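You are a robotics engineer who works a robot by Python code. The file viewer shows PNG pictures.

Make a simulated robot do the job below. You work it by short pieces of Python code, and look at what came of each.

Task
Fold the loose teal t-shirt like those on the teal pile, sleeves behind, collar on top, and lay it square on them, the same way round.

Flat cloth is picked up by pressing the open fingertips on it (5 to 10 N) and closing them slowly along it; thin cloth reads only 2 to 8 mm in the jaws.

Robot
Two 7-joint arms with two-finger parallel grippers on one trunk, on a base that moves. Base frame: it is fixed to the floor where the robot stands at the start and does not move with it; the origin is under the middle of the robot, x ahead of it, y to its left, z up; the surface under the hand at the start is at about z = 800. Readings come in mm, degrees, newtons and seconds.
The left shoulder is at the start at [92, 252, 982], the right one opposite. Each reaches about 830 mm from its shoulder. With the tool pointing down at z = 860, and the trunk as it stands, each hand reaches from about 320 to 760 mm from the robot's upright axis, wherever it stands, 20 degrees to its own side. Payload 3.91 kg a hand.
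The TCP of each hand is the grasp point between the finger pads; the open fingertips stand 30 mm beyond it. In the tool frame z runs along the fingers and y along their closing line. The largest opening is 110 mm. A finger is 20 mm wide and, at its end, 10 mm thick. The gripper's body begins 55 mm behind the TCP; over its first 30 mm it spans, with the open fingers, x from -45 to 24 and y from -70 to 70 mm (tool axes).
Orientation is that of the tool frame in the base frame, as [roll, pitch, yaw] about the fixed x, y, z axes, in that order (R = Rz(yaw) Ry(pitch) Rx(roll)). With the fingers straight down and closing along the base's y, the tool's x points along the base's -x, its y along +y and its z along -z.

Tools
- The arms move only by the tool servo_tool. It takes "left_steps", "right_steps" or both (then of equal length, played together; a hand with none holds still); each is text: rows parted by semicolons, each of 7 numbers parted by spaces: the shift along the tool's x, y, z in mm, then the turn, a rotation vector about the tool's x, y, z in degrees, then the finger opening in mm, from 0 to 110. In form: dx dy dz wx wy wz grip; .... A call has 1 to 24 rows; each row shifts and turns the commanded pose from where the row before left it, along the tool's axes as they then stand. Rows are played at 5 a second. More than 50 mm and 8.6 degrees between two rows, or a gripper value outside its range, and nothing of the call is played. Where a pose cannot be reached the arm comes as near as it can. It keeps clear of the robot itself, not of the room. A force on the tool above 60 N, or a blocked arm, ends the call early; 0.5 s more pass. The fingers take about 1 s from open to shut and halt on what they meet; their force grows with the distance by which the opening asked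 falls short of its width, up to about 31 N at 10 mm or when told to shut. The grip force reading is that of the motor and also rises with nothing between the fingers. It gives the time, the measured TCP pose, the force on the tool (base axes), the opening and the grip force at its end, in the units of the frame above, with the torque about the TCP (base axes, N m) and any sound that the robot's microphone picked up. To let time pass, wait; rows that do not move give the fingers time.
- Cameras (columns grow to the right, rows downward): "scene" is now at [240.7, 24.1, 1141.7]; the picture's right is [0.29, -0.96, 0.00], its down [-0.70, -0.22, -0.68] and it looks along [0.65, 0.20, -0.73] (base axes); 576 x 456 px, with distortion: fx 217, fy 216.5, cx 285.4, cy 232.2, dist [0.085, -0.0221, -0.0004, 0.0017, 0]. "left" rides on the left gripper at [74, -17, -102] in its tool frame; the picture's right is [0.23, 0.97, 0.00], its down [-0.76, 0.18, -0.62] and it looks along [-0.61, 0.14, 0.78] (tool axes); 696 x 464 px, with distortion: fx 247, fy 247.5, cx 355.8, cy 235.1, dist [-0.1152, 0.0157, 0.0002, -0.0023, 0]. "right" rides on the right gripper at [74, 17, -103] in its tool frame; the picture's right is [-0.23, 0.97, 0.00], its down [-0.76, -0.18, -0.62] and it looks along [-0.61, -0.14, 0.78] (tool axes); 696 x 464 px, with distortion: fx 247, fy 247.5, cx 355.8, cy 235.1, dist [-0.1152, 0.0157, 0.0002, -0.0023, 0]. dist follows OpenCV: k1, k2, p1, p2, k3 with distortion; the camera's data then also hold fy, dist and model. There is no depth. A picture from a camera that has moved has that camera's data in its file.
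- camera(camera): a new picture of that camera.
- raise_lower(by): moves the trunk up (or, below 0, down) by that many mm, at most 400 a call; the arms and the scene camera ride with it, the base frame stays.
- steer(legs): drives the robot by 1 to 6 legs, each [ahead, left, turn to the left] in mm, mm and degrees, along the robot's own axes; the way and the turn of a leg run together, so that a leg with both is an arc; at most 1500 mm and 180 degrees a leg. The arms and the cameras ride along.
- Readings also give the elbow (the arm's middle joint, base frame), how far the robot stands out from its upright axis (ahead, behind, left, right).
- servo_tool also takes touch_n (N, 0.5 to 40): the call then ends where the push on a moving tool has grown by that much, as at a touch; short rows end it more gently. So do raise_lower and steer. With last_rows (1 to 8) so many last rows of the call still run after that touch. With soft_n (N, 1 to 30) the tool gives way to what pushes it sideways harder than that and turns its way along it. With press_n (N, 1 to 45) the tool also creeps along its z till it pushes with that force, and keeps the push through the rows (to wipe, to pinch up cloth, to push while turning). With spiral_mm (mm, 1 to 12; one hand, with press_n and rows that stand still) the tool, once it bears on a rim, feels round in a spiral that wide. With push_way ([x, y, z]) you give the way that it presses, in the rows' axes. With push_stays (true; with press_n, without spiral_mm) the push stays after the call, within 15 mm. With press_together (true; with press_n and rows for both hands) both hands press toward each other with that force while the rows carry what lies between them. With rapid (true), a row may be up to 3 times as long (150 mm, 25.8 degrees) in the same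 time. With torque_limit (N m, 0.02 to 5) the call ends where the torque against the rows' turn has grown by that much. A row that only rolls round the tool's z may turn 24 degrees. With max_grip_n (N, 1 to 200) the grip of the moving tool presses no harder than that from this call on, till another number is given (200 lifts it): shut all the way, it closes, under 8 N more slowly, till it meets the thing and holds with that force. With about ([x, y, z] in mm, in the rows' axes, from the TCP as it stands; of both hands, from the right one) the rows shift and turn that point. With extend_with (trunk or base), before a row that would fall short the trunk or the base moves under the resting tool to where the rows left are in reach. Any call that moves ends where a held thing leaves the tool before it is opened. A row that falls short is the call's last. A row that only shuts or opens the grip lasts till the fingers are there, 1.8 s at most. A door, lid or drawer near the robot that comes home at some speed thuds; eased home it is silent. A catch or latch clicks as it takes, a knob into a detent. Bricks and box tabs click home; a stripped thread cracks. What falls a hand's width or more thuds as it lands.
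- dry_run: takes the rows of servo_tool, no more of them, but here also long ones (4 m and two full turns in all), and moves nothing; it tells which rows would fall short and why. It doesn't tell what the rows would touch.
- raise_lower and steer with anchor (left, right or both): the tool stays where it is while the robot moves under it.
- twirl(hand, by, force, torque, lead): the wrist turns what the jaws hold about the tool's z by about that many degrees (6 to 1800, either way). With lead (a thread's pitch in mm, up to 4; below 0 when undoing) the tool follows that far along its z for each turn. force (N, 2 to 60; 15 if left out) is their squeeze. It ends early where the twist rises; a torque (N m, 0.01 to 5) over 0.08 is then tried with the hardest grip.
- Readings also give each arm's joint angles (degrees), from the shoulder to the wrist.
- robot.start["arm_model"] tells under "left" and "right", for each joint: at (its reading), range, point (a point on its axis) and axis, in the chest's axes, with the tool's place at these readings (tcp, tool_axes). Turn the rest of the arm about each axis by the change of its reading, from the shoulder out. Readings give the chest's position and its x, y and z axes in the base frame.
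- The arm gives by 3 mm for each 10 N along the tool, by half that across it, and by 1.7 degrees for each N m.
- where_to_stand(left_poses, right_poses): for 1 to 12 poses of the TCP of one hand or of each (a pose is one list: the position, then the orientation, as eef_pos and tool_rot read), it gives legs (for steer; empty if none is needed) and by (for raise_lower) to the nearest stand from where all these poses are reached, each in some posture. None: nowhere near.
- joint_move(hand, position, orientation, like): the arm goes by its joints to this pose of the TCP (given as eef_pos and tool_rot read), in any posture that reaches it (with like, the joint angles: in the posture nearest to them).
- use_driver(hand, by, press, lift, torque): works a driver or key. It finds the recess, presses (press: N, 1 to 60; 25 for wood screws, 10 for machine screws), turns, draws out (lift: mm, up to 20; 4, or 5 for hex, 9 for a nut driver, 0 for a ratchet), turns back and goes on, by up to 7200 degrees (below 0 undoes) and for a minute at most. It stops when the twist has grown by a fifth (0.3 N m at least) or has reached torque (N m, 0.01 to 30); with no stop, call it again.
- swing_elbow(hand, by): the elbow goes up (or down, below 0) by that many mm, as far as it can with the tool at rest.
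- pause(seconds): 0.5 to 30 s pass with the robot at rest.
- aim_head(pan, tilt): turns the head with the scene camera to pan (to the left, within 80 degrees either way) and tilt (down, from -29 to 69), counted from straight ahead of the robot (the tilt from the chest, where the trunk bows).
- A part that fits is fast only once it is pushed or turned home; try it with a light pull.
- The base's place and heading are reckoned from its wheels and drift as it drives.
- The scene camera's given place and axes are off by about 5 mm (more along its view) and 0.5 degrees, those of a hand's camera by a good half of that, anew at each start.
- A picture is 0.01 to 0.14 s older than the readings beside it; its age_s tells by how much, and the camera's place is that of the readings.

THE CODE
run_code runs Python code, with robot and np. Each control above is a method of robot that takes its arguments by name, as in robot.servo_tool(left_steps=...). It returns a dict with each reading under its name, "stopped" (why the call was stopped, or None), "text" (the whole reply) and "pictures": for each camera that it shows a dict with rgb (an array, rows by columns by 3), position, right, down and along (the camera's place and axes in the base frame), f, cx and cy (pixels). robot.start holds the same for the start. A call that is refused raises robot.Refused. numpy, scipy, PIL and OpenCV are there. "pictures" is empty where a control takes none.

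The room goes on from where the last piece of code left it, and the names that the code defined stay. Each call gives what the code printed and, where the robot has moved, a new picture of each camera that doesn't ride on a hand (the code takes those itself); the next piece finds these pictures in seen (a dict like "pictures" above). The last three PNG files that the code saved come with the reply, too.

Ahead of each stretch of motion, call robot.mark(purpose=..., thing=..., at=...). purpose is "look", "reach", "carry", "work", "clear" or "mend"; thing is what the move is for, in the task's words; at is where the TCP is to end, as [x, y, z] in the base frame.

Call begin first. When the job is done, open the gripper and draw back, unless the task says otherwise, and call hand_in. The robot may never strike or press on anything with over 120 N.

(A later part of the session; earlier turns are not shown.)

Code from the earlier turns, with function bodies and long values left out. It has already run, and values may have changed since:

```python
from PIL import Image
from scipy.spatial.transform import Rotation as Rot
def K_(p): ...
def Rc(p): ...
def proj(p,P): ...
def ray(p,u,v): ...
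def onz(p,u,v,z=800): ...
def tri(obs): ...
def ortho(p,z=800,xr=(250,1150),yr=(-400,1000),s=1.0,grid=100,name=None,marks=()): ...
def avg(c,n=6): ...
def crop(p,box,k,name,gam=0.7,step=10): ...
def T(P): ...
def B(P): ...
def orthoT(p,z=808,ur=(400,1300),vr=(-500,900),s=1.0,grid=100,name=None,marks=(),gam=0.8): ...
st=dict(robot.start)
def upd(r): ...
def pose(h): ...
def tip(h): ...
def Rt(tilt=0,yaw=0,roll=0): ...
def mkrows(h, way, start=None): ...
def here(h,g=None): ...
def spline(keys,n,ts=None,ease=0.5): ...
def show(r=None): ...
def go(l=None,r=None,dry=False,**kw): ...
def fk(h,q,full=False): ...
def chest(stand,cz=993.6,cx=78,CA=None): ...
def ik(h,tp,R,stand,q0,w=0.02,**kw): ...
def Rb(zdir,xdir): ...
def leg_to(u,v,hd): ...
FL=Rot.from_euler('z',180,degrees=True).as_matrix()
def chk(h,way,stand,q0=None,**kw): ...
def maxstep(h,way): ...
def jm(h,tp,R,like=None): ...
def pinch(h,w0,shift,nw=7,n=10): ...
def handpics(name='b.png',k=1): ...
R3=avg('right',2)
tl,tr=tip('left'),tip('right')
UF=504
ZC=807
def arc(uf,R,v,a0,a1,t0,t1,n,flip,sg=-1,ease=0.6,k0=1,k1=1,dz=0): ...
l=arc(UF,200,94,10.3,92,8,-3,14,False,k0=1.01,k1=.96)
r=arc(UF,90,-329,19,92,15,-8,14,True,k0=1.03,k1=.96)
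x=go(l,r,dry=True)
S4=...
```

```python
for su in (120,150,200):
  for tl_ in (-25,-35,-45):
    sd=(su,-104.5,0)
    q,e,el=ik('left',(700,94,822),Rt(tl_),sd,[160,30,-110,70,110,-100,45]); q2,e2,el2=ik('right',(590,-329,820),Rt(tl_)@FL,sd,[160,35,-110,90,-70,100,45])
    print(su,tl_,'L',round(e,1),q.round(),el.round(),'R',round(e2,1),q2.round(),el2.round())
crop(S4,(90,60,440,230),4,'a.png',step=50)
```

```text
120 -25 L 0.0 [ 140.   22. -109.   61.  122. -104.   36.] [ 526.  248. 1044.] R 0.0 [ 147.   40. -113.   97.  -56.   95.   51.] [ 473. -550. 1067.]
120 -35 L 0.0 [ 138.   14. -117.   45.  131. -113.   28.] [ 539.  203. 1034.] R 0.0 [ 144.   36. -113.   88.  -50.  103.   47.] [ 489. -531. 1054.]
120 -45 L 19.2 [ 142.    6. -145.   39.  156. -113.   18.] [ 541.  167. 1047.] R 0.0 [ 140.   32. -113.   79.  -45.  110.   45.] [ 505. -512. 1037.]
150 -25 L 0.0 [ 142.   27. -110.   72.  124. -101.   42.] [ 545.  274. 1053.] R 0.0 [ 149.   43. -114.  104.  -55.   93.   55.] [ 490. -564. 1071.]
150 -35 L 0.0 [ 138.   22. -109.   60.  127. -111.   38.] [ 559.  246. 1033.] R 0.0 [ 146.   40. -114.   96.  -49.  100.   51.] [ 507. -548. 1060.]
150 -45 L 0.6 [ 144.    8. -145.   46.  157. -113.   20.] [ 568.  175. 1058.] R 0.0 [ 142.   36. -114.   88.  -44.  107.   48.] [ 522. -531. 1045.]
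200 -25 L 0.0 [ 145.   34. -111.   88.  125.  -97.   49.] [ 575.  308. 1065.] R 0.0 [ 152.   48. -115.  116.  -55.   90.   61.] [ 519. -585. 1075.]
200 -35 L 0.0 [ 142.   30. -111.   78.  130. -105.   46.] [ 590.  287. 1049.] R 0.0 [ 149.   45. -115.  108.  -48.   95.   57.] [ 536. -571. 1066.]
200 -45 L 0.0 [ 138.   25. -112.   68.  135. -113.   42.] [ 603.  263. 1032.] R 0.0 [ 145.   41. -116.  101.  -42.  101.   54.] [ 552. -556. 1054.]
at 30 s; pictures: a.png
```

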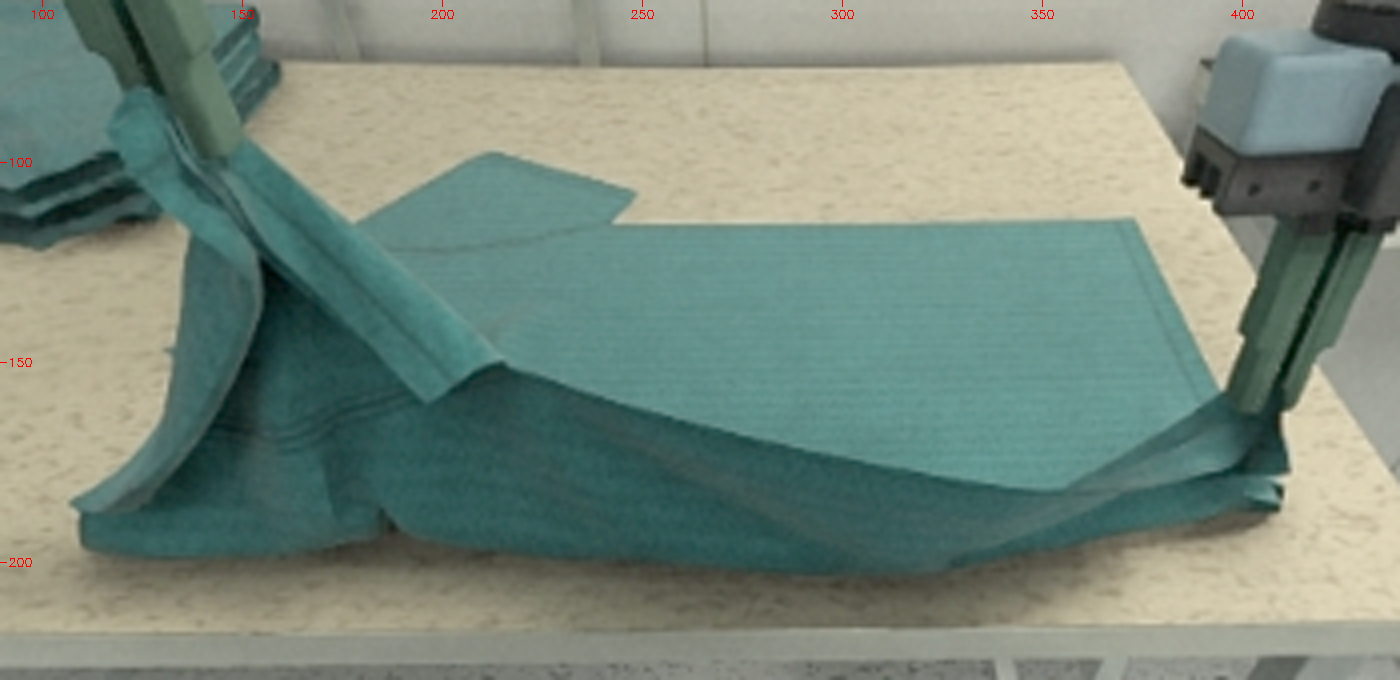

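```python
robot.mark(purpose='work',thing='loose teal t-shirt: fold the near side in',at=B((680,94,845)).tolist())
r=upd(robot.steer(legs=[[190,0,0]],anchor='both')); show(r)
l=arc(UF,200,95,92,122,-3,-25,8,False,k0=.96,k1=.98)
r=arc(UF,90,-329,92,122,-8,-32,8,True,k0=.96,k1=1.0)
x=go(l,r,dry=True)
```

```text
stopped: None | t 34.2
left tip [504.4  95.8 998.9] z [-0.05, -0.0, -1.0] w 3.5 gf 30.7 F [ 0.4  0.3 -0.3] elb [ 412.7  368.5 1117.1] q [159.1, 46.4, -84.1, 114.2, 126.6, -106.9, 75.2]
right tip [ 500.6 -328.7  893.3] z [-0.14, -0.0, -0.99] w 3.5 gf 30.7 F [ 0.1  0.1 -0.1] elb [ 394.8 -603.8 1086.1] q [156.4, 53.0, -99.6, 123.1, -60.0, 95.5, 69.6]
base [ 109.4 -103.2] -0.3999999999999986 chest [ 183.9 -102.7  992. ]
every row is in reach
at 34 s; pictures: scene
```

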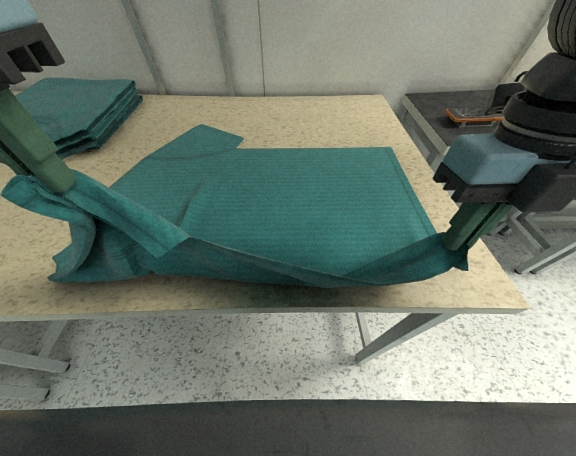

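```python
S5=avg('scene',3); orthoT(S5,name='a.png',z=806,ur=(400,1250))
for tl_,tr_ in ((-25,-35),(-30,-38),(-35,-40)):
    l=arc(UF,200,95,92,173,-3,tl_,14,False,k0=.96,k1=1.0)
    r=arc(UF,90,-329,92,166,-8,tr_,14,True,k0=.96,k1=1.0)
    x=go(l,r,dry=True)
L5=avg('left',2); orthoT(L5,name='b.png',z=804,ur=(400,1250))
```

```text
every row is in reach
every row is in reach
every row is in reach
at 34 s; pictures: scene, a.png, b.png
```

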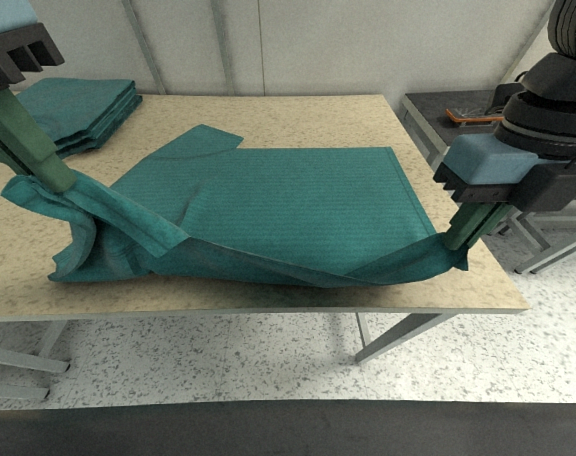

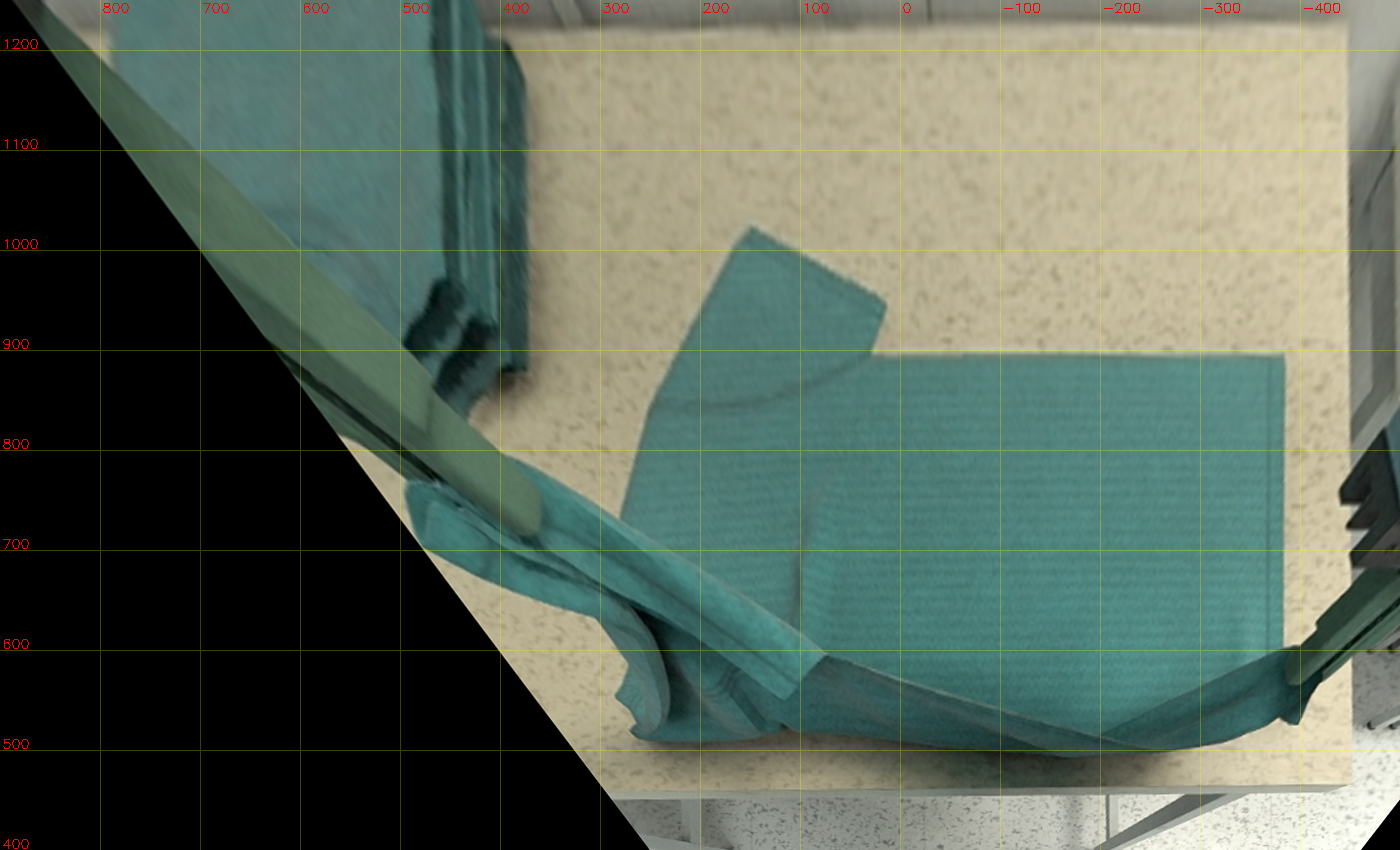

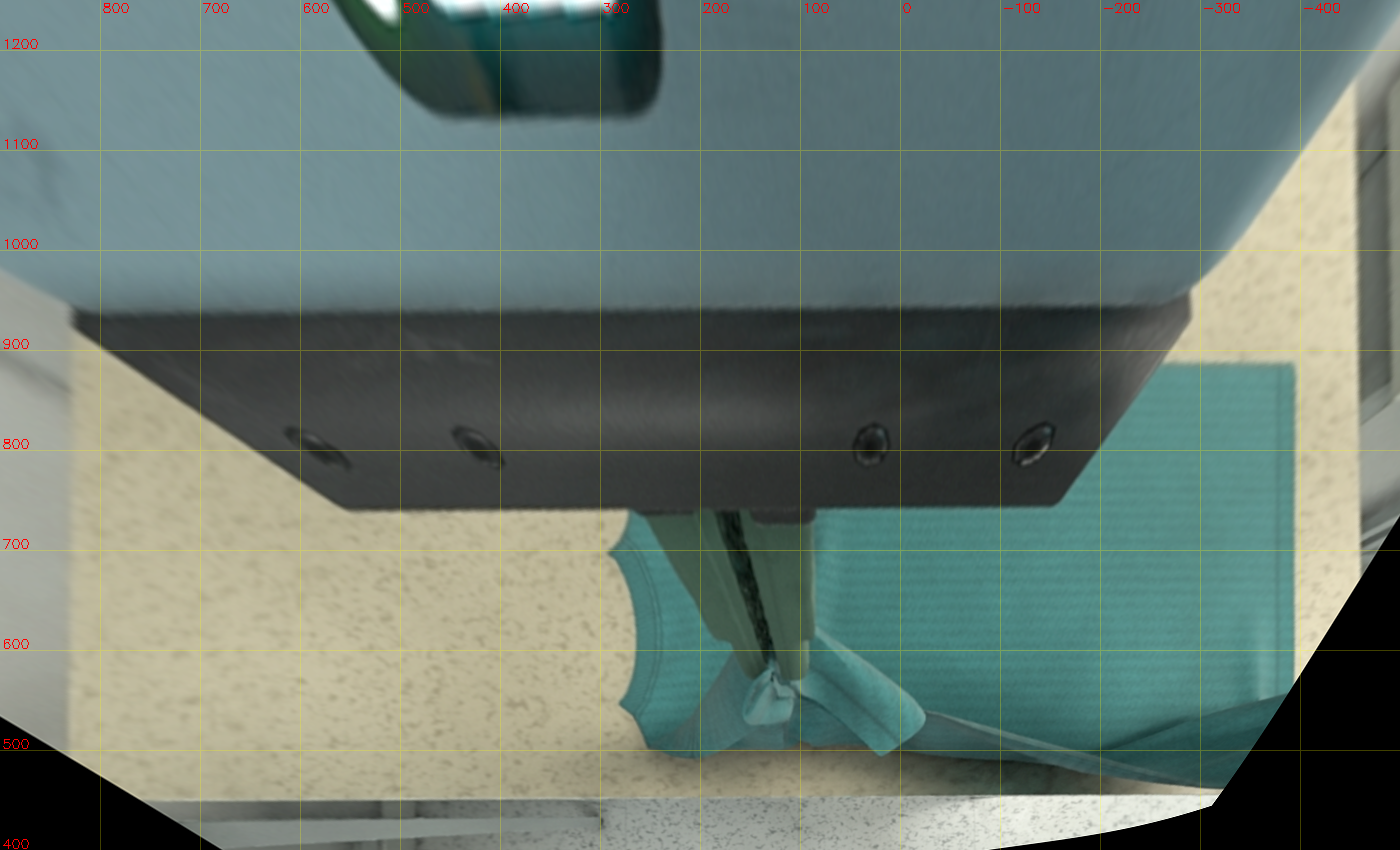

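```python
l=arc(UF,200,96,92,174,-3,-35,16,False,k0=.96,k1=1.0)
r=arc(UF,90,-330,92,167,-8,-38,16,True,k0=.96,k1=1.0)
print(l[-1][0],r[-1][0])
go(l,r)
S5=avg('scene',3); orthoT(S5,name='a.png',z=812,ur=(400,1100)); L5,R5=handpics(); crop(S5,(40,100,500,320),3,'c.png',step=50)
```

```text
[702.9  96.  827.9] [ 591.7 -330.   827.2]
stopped: None | t 38.2
left tip [702.8  95.4 828.1] z [-0.57, -0.0, -0.82] w 3.5 gf 31.3 F [-0.5  0.3 -0.8] elb [ 530.4  171.4 1032.9] q [138.7, 8.2, -126.8, 33.1, 138.0, -115.1, 20.7]
right tip [ 592.1 -329.9  827.8] z [-0.61, -0.0, -0.79] w 3.5 gf 31.3 F [-0.   0.3 -0.6] elb [ 485.3 -516.4 1044.1] q [140.9, 33.5, -109.7, 79.9, -50.0, 108.4, 45.1]
base [ 109.6 -103.3] -0.3999999999999986 chest [ 184.  -102.7  993.7]
["left joints allow a turn about the tool's z of: [190.0, -150.0]", "right joints allow a turn about the tool's z of: [140.0, -220.0]"]
at 38 s; pictures: scene, a.png, b.png, c.png
```

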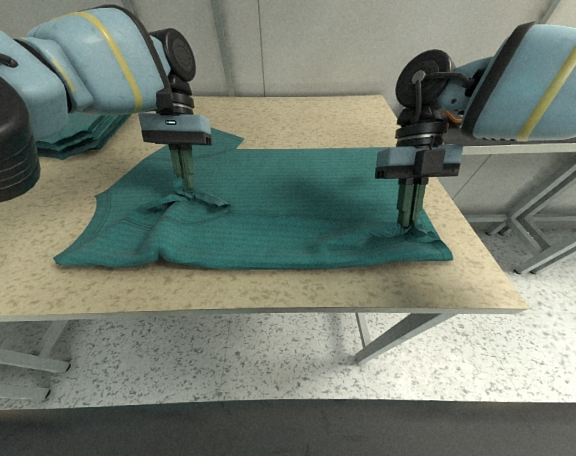

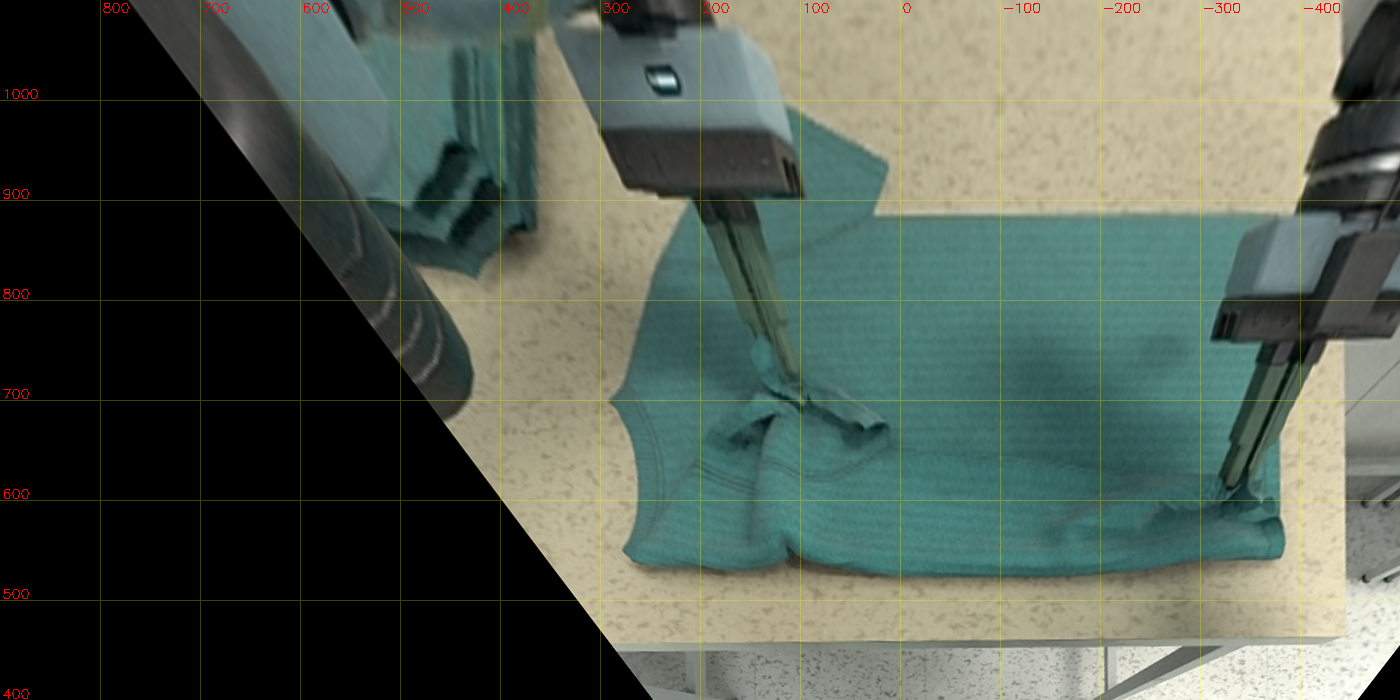

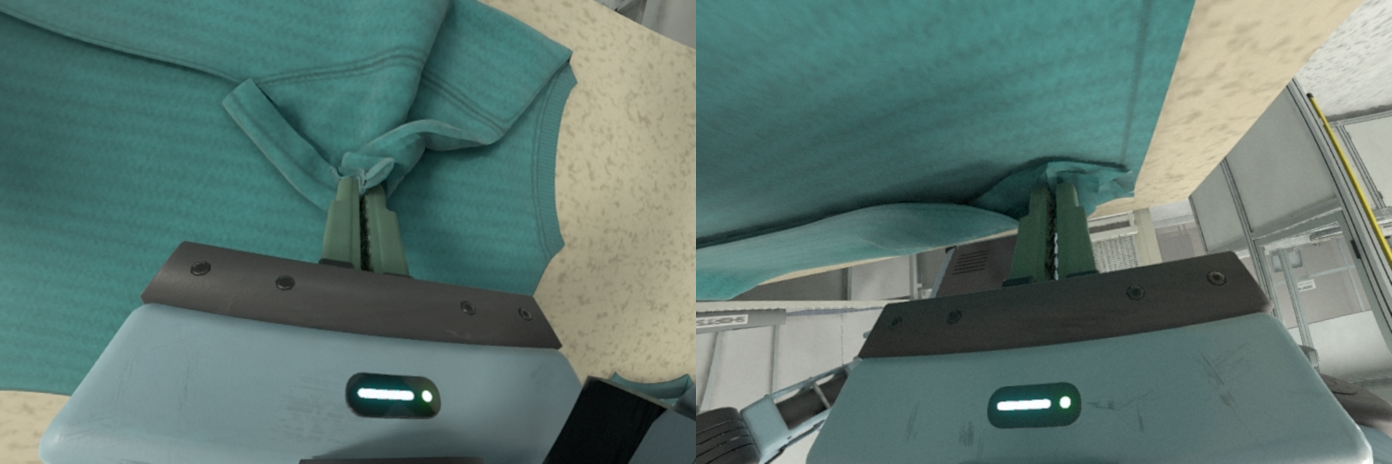

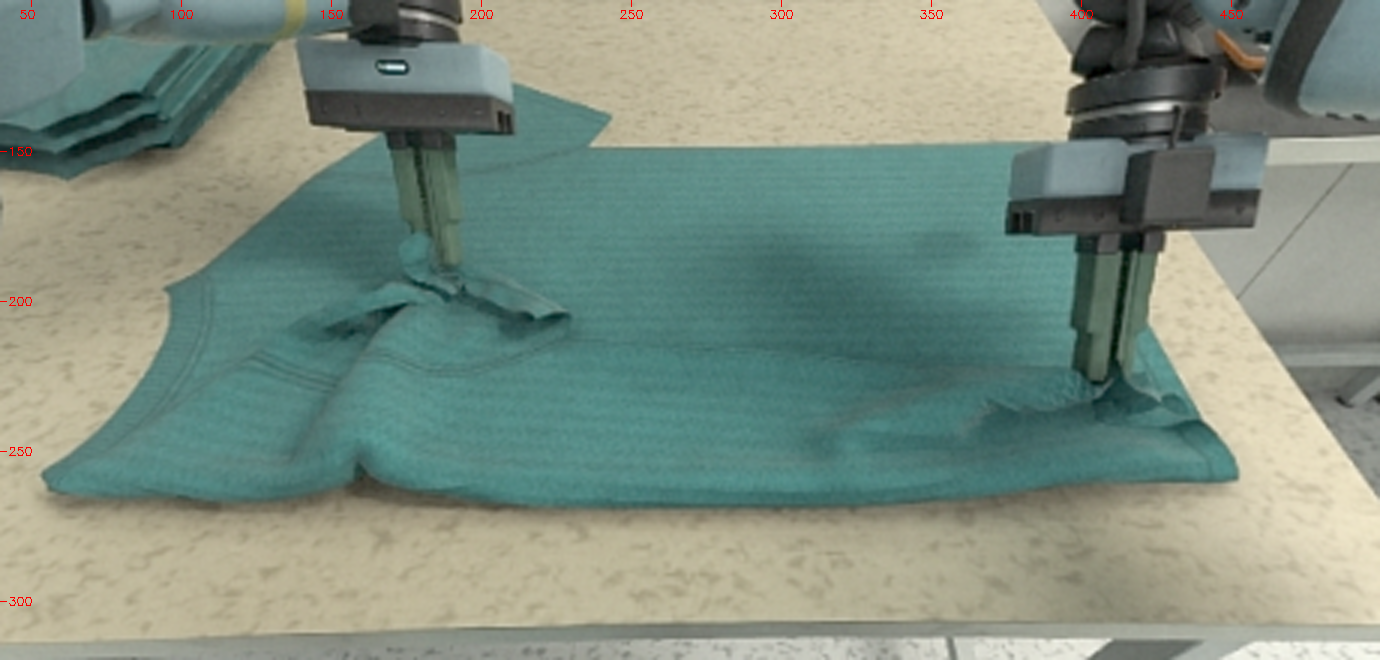

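```python
robot.mark(purpose='work',thing='loose teal t-shirt: set the near fold to the pile width',at=B((690,96,845)).tolist())
l=spline([here('left',0),((672,96,868),Rt(-33),0),((640,96,888),Rt(-33),0),((655,96,850),Rt(-35),0),((668,96,824),Rt(-36),0)],14,ease=0.5)
r=spline([here('right',0),((570,-330,845),Rt(-38)@FL,0),((548,-330,855),Rt(-38)@FL,0),((555,-330,838),Rt(-38)@FL,0),((562,-330,823),Rt(-38)@FL,0)],14,ease=0.5)
go(l,r)
S5=avg('scene',3); orthoT(S5,name='a.png',z=810,ur=(400,1100)); L5,R5=handpics(); crop(S5,(20,100,480,320),3,'c.png',step=50)
```

```text
stopped: None | t 41.7
left tip [667.8  96.5 823.9] z [-0.58, 0.0, -0.81] w 3.5 gf 30.7 F [-0.4  0.   0. ] elb [ 519.8  223.  1051.2] q [141.6, 17.4, -121.1, 53.5, 135.5, -109.5, 30.6]
right tip [ 562.2 -329.5  822.8] z [-0.62, -0.0, -0.79] w 3.5 gf 31.1 F [0.  0.  0.4] elb [ 473.  -535.8 1043.9] q [141.3, 37.4, -109.6, 88.7, -49.7, 105.5, 49.4]
base [ 109.5 -103.2] -0.3999999999999986 chest [ 183.5 -102.7  994.3]
["left joints allow a turn about the tool's z of: [200.0, -150.0]", "right joints allow a turn about the tool's z of: [140.0, -230.0]"]
at 42 s; pictures: scene, a.png, b.png, c.png
```

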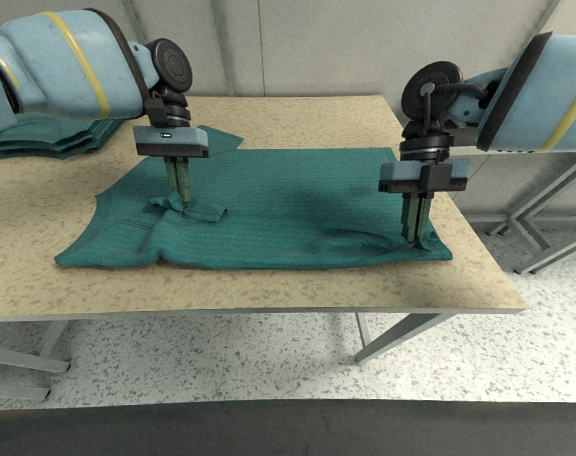

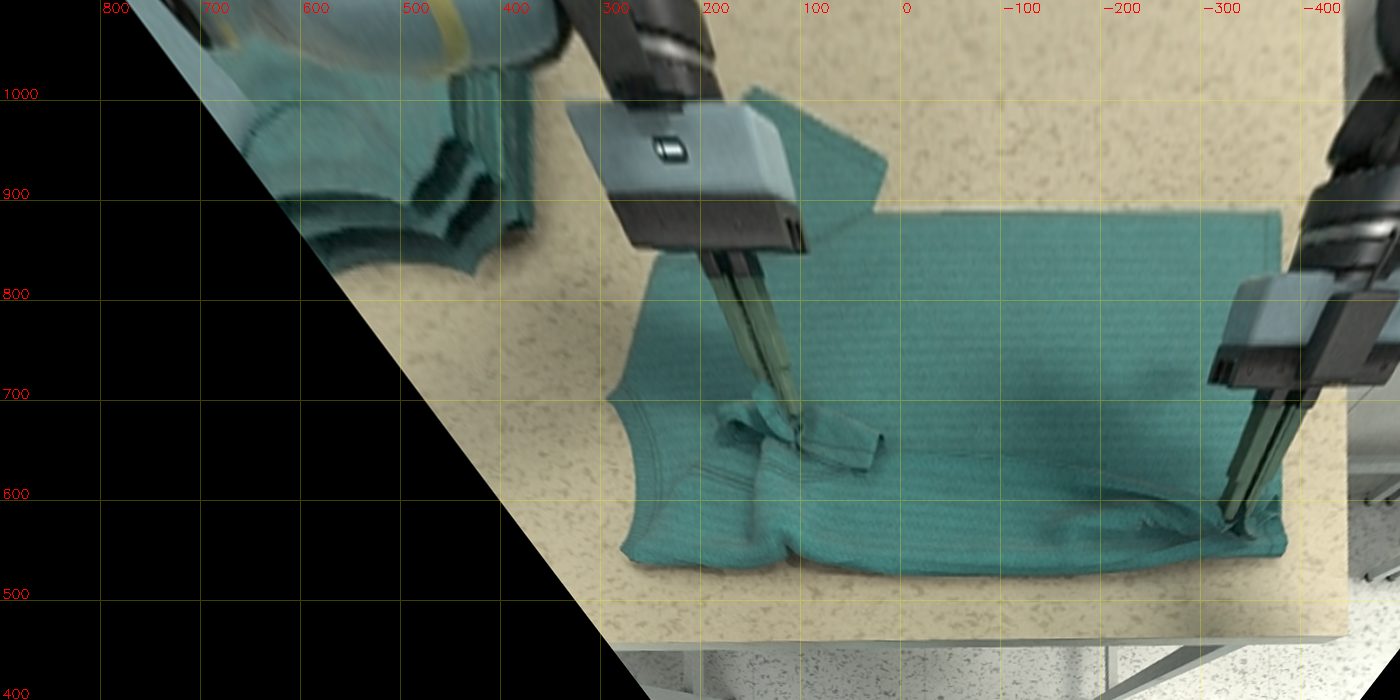

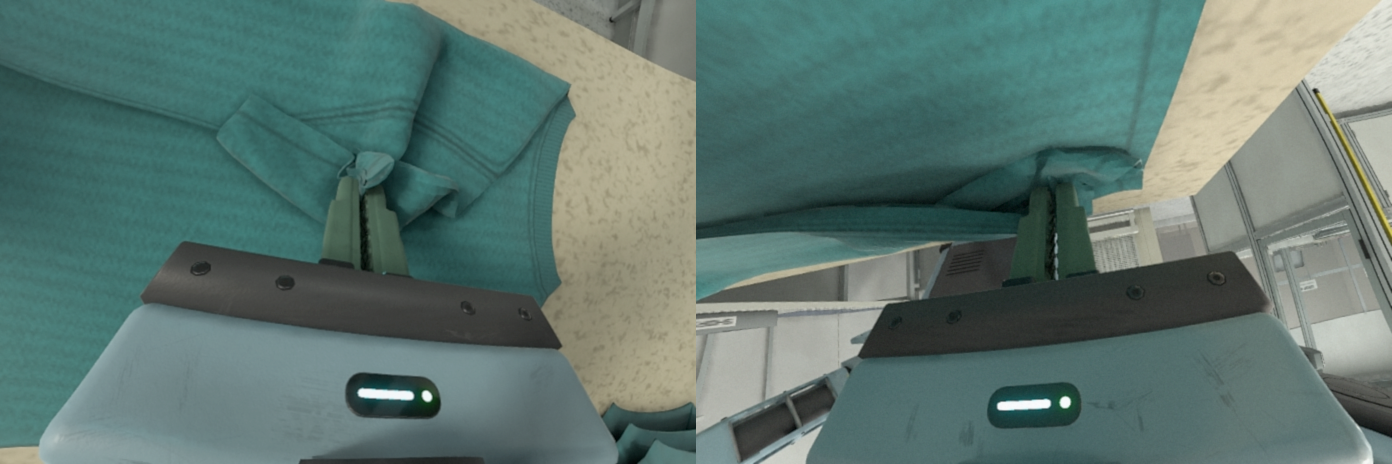

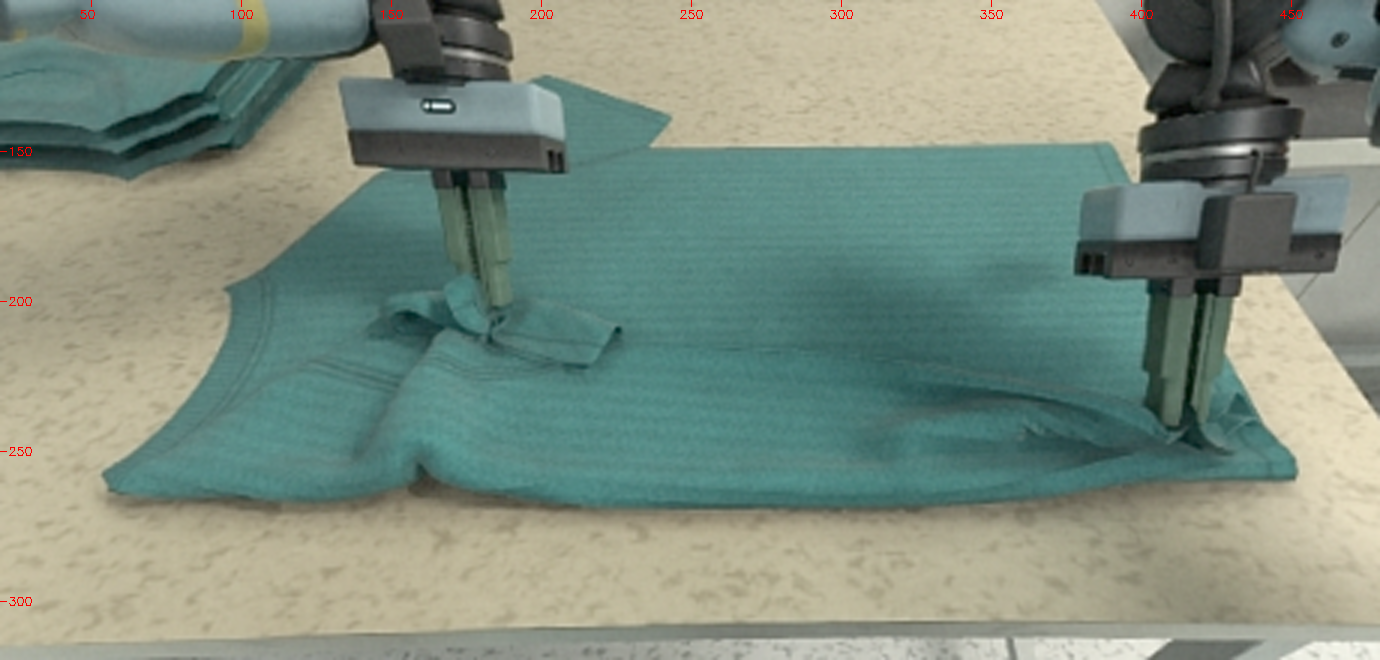

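```python
robot.mark(purpose='work',thing='loose teal t-shirt: lay the near flap flat',at=B((718,119,842)).tolist())
RL=Rt(-34);RR=Rt(-38)@FL
l=spline([here('left',0),((688,96,836),RL,0),((701,96,818),RL,0)],6,ease=0.6)
r=spline([here('right',0),((578,-330,830),RR,0),((590,-330,817),RR,0)],6,ease=0.6)
go(l,r)
L5,R5=handpics()
```

```text
stopped: None | t 43.9
left tip [701.3  96.1 817.8] z [-0.56, 0.0, -0.83] w 3.5 gf 30.9 F [-0.5 -0.2  0.6] elb [ 530.3  181.9 1026.1] q [137.0, 10.3, -120.6, 36.0, 132.0, -114.3, 23.1]
right tip [ 589.8 -330.5  817.2] z [-0.62, -0.0, -0.79] w 3.5 gf 31.4 F [-0.8 -0.1  2.7] elb [ 484.4 -518.3 1037.1] q [139.5, 33.9, -109.3, 80.6, -51.0, 107.7, 45.4]
base [ 109.5 -103.2] -0.3999999999999986 chest [ 183.7 -102.8  994.2]
["left joints allow a turn about the tool's z of: [190.0, -150.0]", "right joints allow a turn about the tool's z of: [140.0, -220.0]"]
at 44 s; pictures: scene, b.png
```

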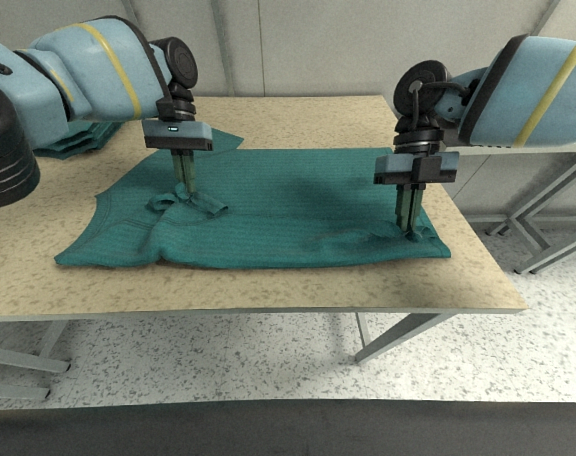

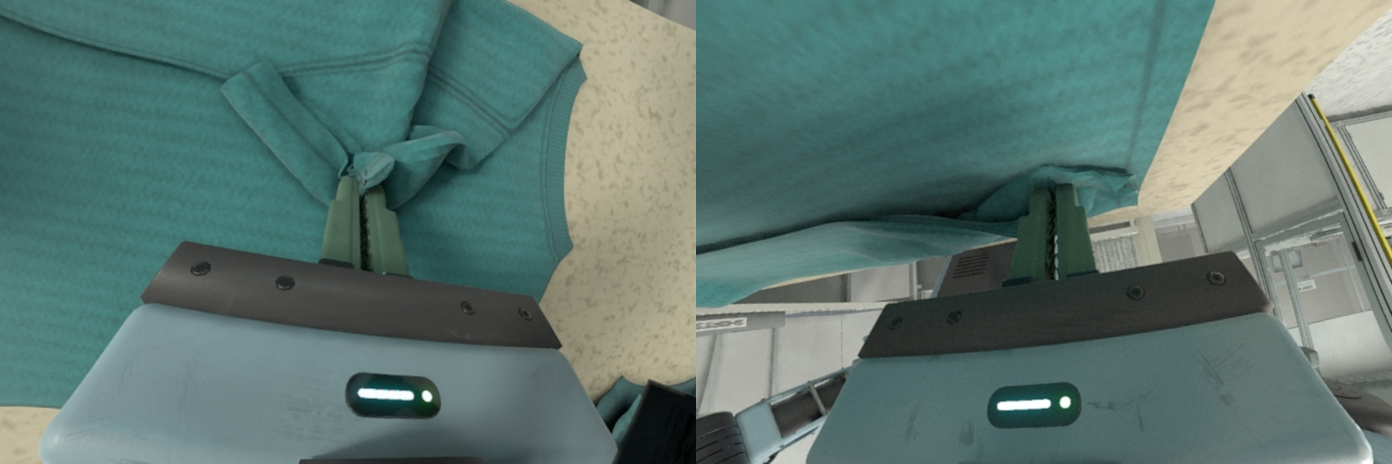

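```python
tl,tr=tip('left'),tip('right'); RL=pose('left')[1];RR=pose('right')[1]
robot.mark(purpose='clear',thing='near flap of the t-shirt',at=B((740,119,940)).tolist())
l=[(tl+(0,23*k/4,0),RL,50*k/4+2) for k in range(1,5)]; r=[(tr+(0,-23*k/4,0),RR,50*k/4+2) for k in range(1,5)]
l+=[l[-1]];r+=[r[-1]]
l+=spline([l[-1],(tl+(18,23,25),Rt(-26),52),((760,122,900),Rt(0),50)],9)
r+=spline([r[-1],(tr+(20,-23,25),Rt(-32)@FL,52),((720,-352,900),Rt(0)@FL,50)],9)
x=go(l,r,dry=True)
if 'short' not in x['text']:
    go(l,r)
    S5=avg('scene',3); orthoT(S5,name='a.png',z=810,ur=(400,1100)); L5,R5=handpics(); crop(S5,(20,100,480,320),3,'c.png',step=50)
```

```text
every row is in reach
stopped: None | t 47.3
left tip [759.8 122.5 900.2] z [-0.0, -0.0, -1.0] w 49.5 gf 0.1 F [ 0.   0.1 -0.1] elb [ 487.1  266.1 1107.9] q [153.3, 25.3, -115.3, 63.2, 117.1, -89.8, 32.9]
right tip [ 720.9 -352.7  899.1] z [-0.0, 0.0, -1.0] w 51.8 gf 0.0 F [-0.4  0.1 -0.4] elb [ 465.1 -523.9 1090. ] q [150.7, 35.2, -105.2, 76.5, -70.8, 93.6, 39.1]
base [ 109.5 -103.2] -0.3999999999999986 chest [ 184.3 -102.7  992.1]
["left joints allow a turn about the tool's z of: [200.0, -150.0]", "right joints allow a turn about the tool's z of: [140.0, -210.0]"]
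at 47 s; pictures: scene, a.png, b.png, c.png
```

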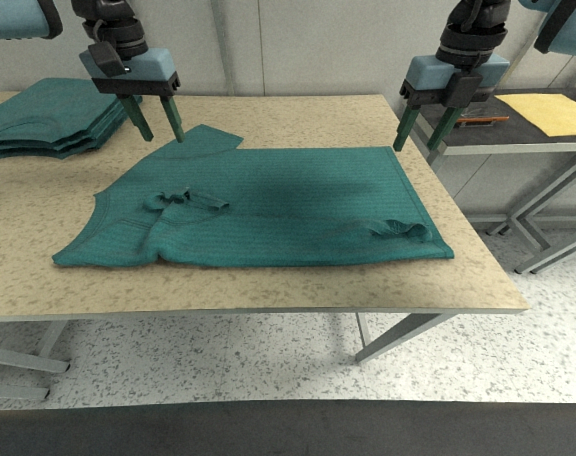

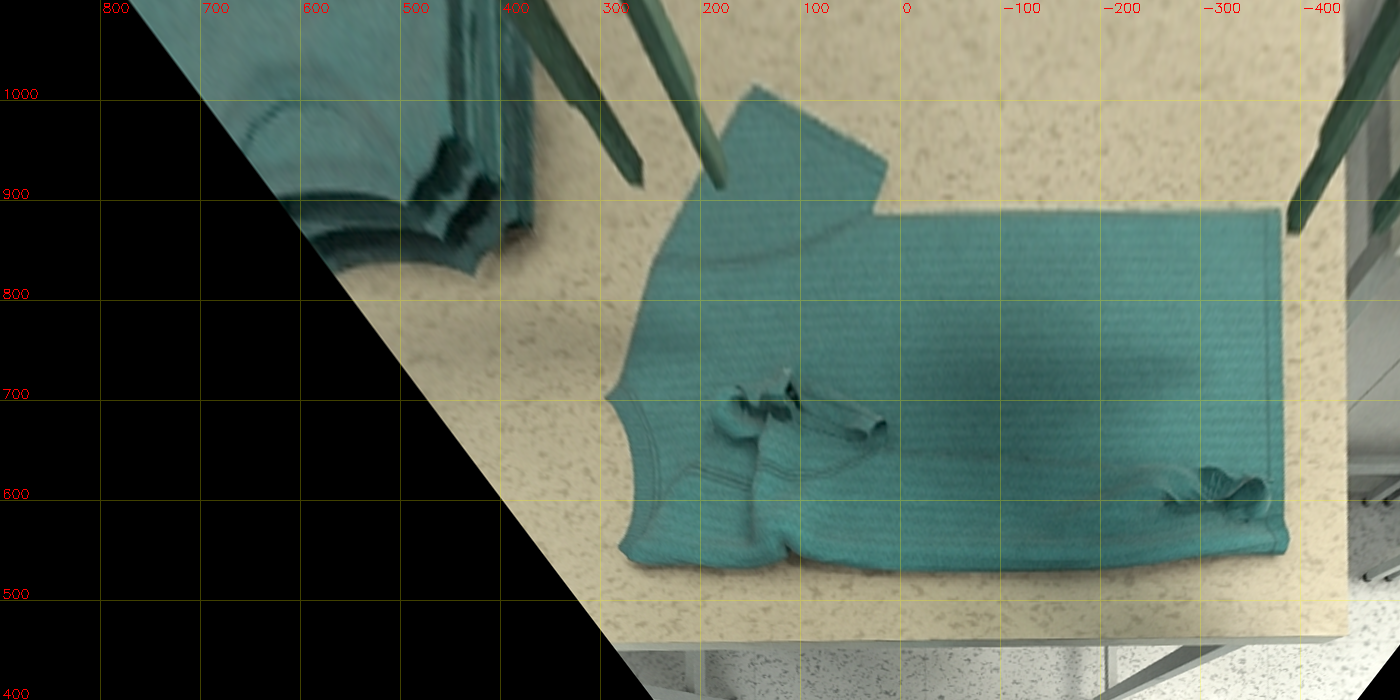

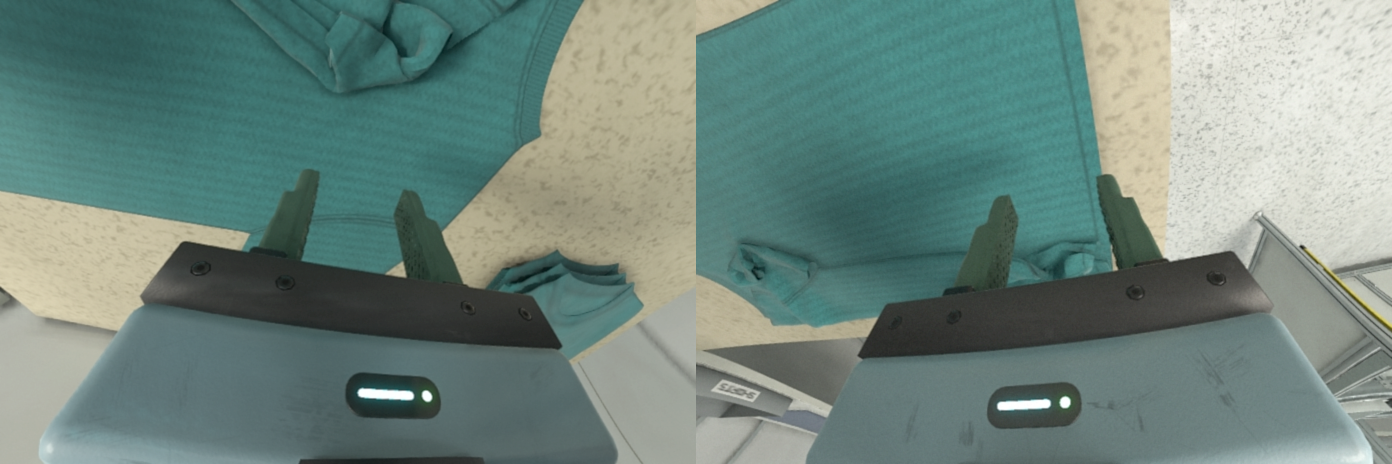

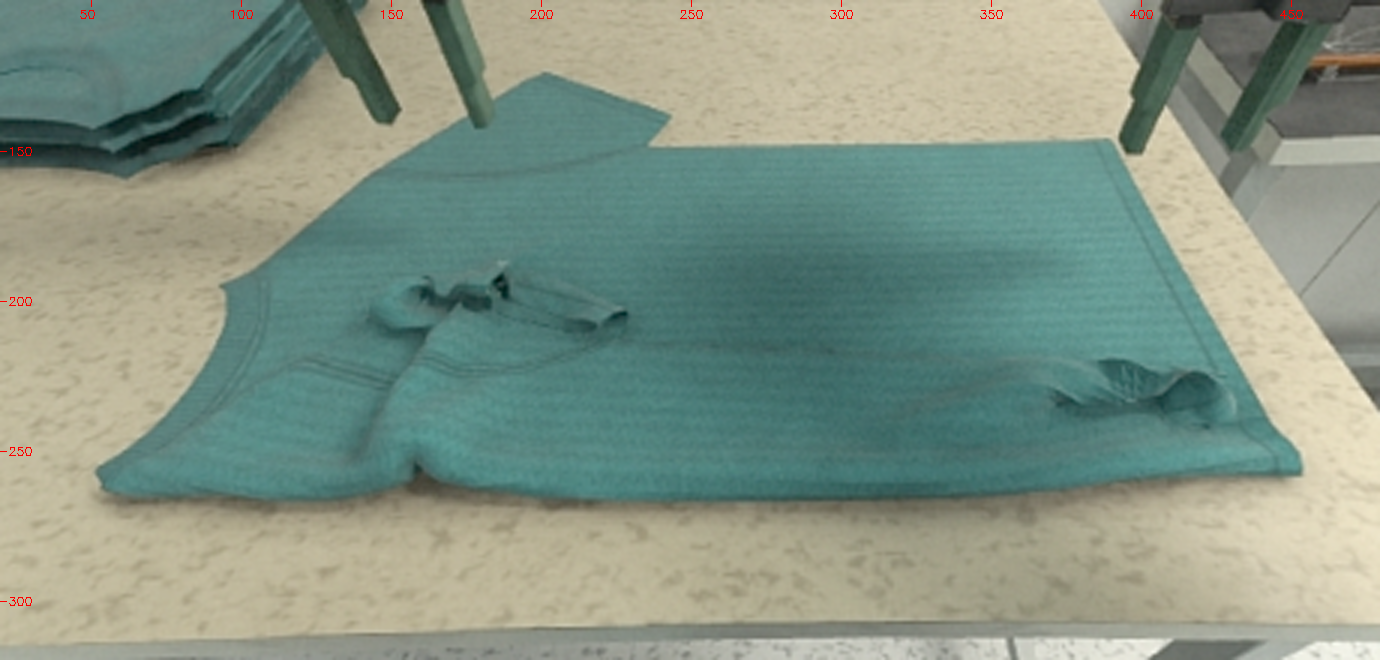

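```python
L5=avg('left',5);R5=avg('right',5);S5=avg('scene',8)
crop(L5,(200,0,520,130),4,'a.png',step=20)
a=orthoT(S5,z=815,ur=(500,800),vr=(-20,320),s=2,grid=50);b=orthoT(S5,z=815,ur=(500,800),vr=(-450,-150),s=2,grid=50)
c=orthoT(L5,z=812,ur=(500,800),vr=(-20,320),s=2,grid=50);d=orthoT(R5,z=812,ur=(500,800),vr=(-450,-150),s=2,grid=50)
Image.fromarray(np.vstack([np.hstack([a,b]),np.hstack([c,d])])).save('b.png')
crop(R5,(270,200,450,300),7,'c.png',step=20)
```

```text
at 47 s; pictures: a.png, b.png, c.png
```

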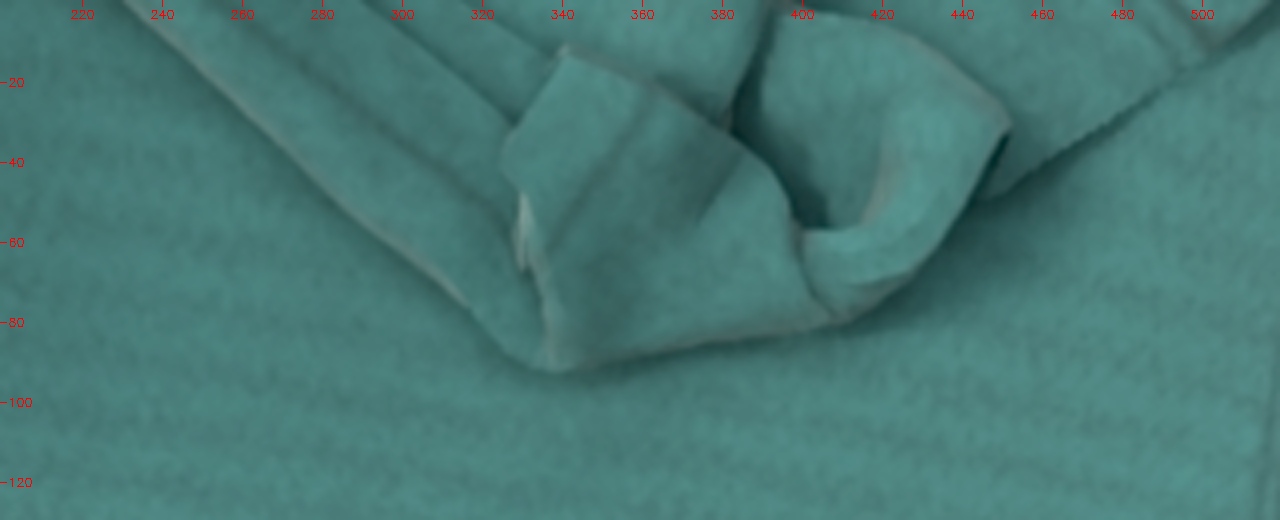

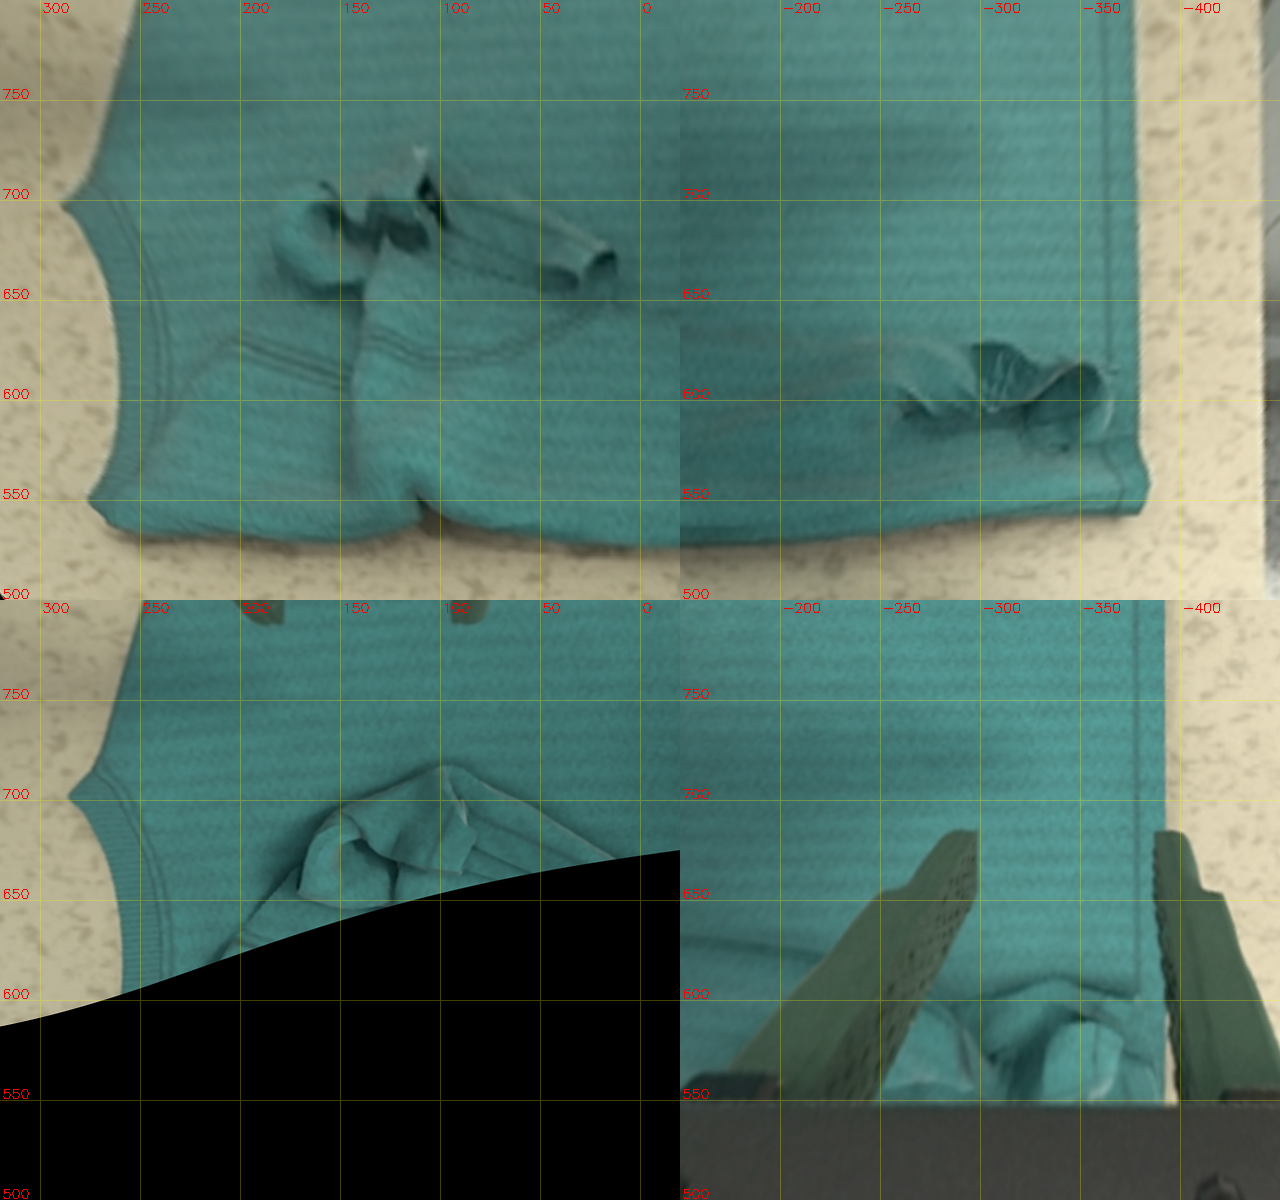

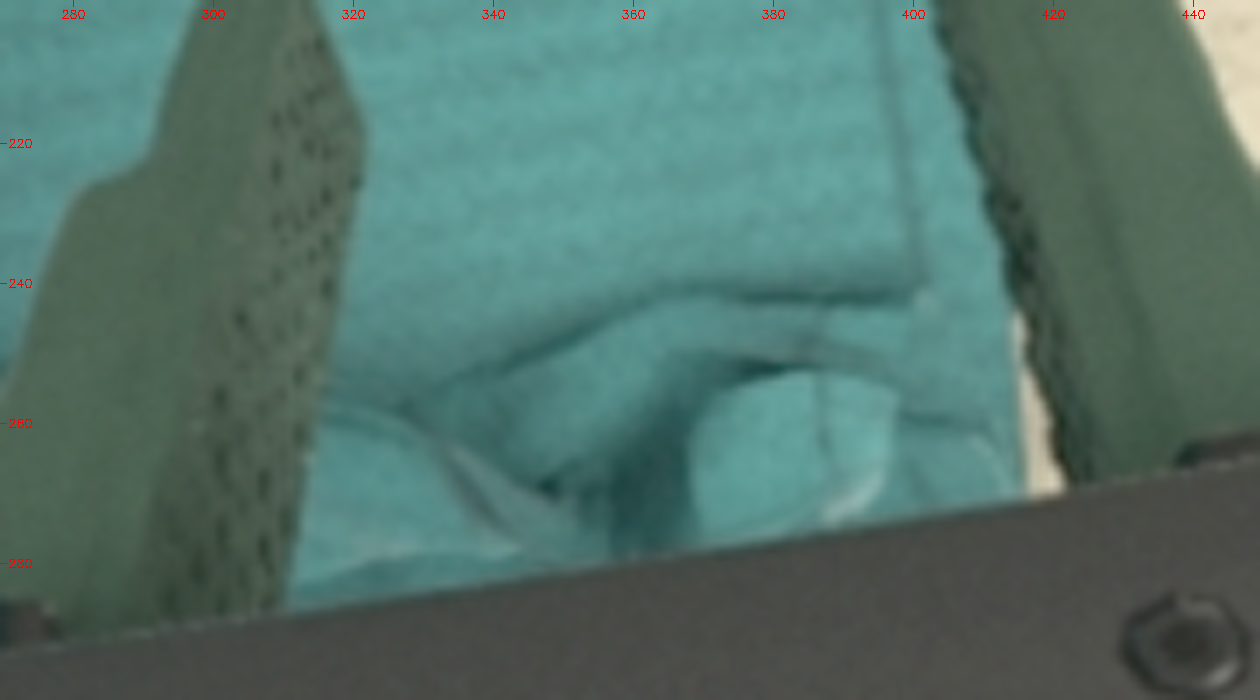

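```python
def Ry_(yaw,lean=0,pitch=0):
    # yaw: table yaw of the plain downward pose; lean: turn about tool x; pitch: turn about tool y
    return Rt(0,yaw)@Rot.from_euler('x',lean,degrees=True).as_matrix()@Rot.from_euler('y',pitch,degrees=True).as_matrix()
robot.mark(purpose='mend',thing='curled cuff and hem corner of the near flap',at=B((650,100,885)).tolist())
l=spline([here('left'),((700,110,885),Ry_(-38),30),((650,100,858),Ry_(-75),16)],12,ease=0.4)
r=spline([here('right'),((635,-345,885),Ry_(-142),30),((560,-342,858),Ry_(-105),16)],12,ease=0.4)
print(maxstep('left',l),maxstep('right',r))
x=go(l,r,dry=True)
if 'short' not in x['text']:
    go(l,r)
    L6,R6=handpics()
    c=orthoT(L6,z=815,ur=(500,800),vr=(-20,320),s=2,grid=50);d=orthoT(R6,z=815,ur=(500,800),vr=(-450,-150),s=2,grid=50)
    Image.fromarray(np.hstack([c,d])).save('a.png')
```

```text
(np.float64(11.8), np.float64(7.6)) (np.float64(16.5), np.float64(7.6))
every row is in reach
stopped: None | t 50.2
left tip [650.7 100.1 856.7] z [0.0, 0.0, -1.0] w 15.8 gf 0.1 F [0.6 0.  0. ] elb [ 455.3  339.8 1084.1] q [151.0, 39.9, -106.4, 99.1, 107.9, -86.7, -18.8]
right tip [ 559.3 -342.   858.4] z [0.0, -0.0, -1.0] w 15.8 gf 0.1 F [0.4 0.4 0.2] elb [ 402.2 -607.1 1062.9] q [150.3, 53.8, -99.9, 120.0, -73.8, 91.3, -10.1]
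base [ 109.5 -103.2] -0.3999999999999986 chest [ 184.4 -102.6  991.9]
["left joints allow a turn about the tool's z of: [150.0, -200.0]", "right joints allow a turn about the tool's z of: [180.0, -160.0]"]
at 50 s; pictures: scene, b.png, a.png
```

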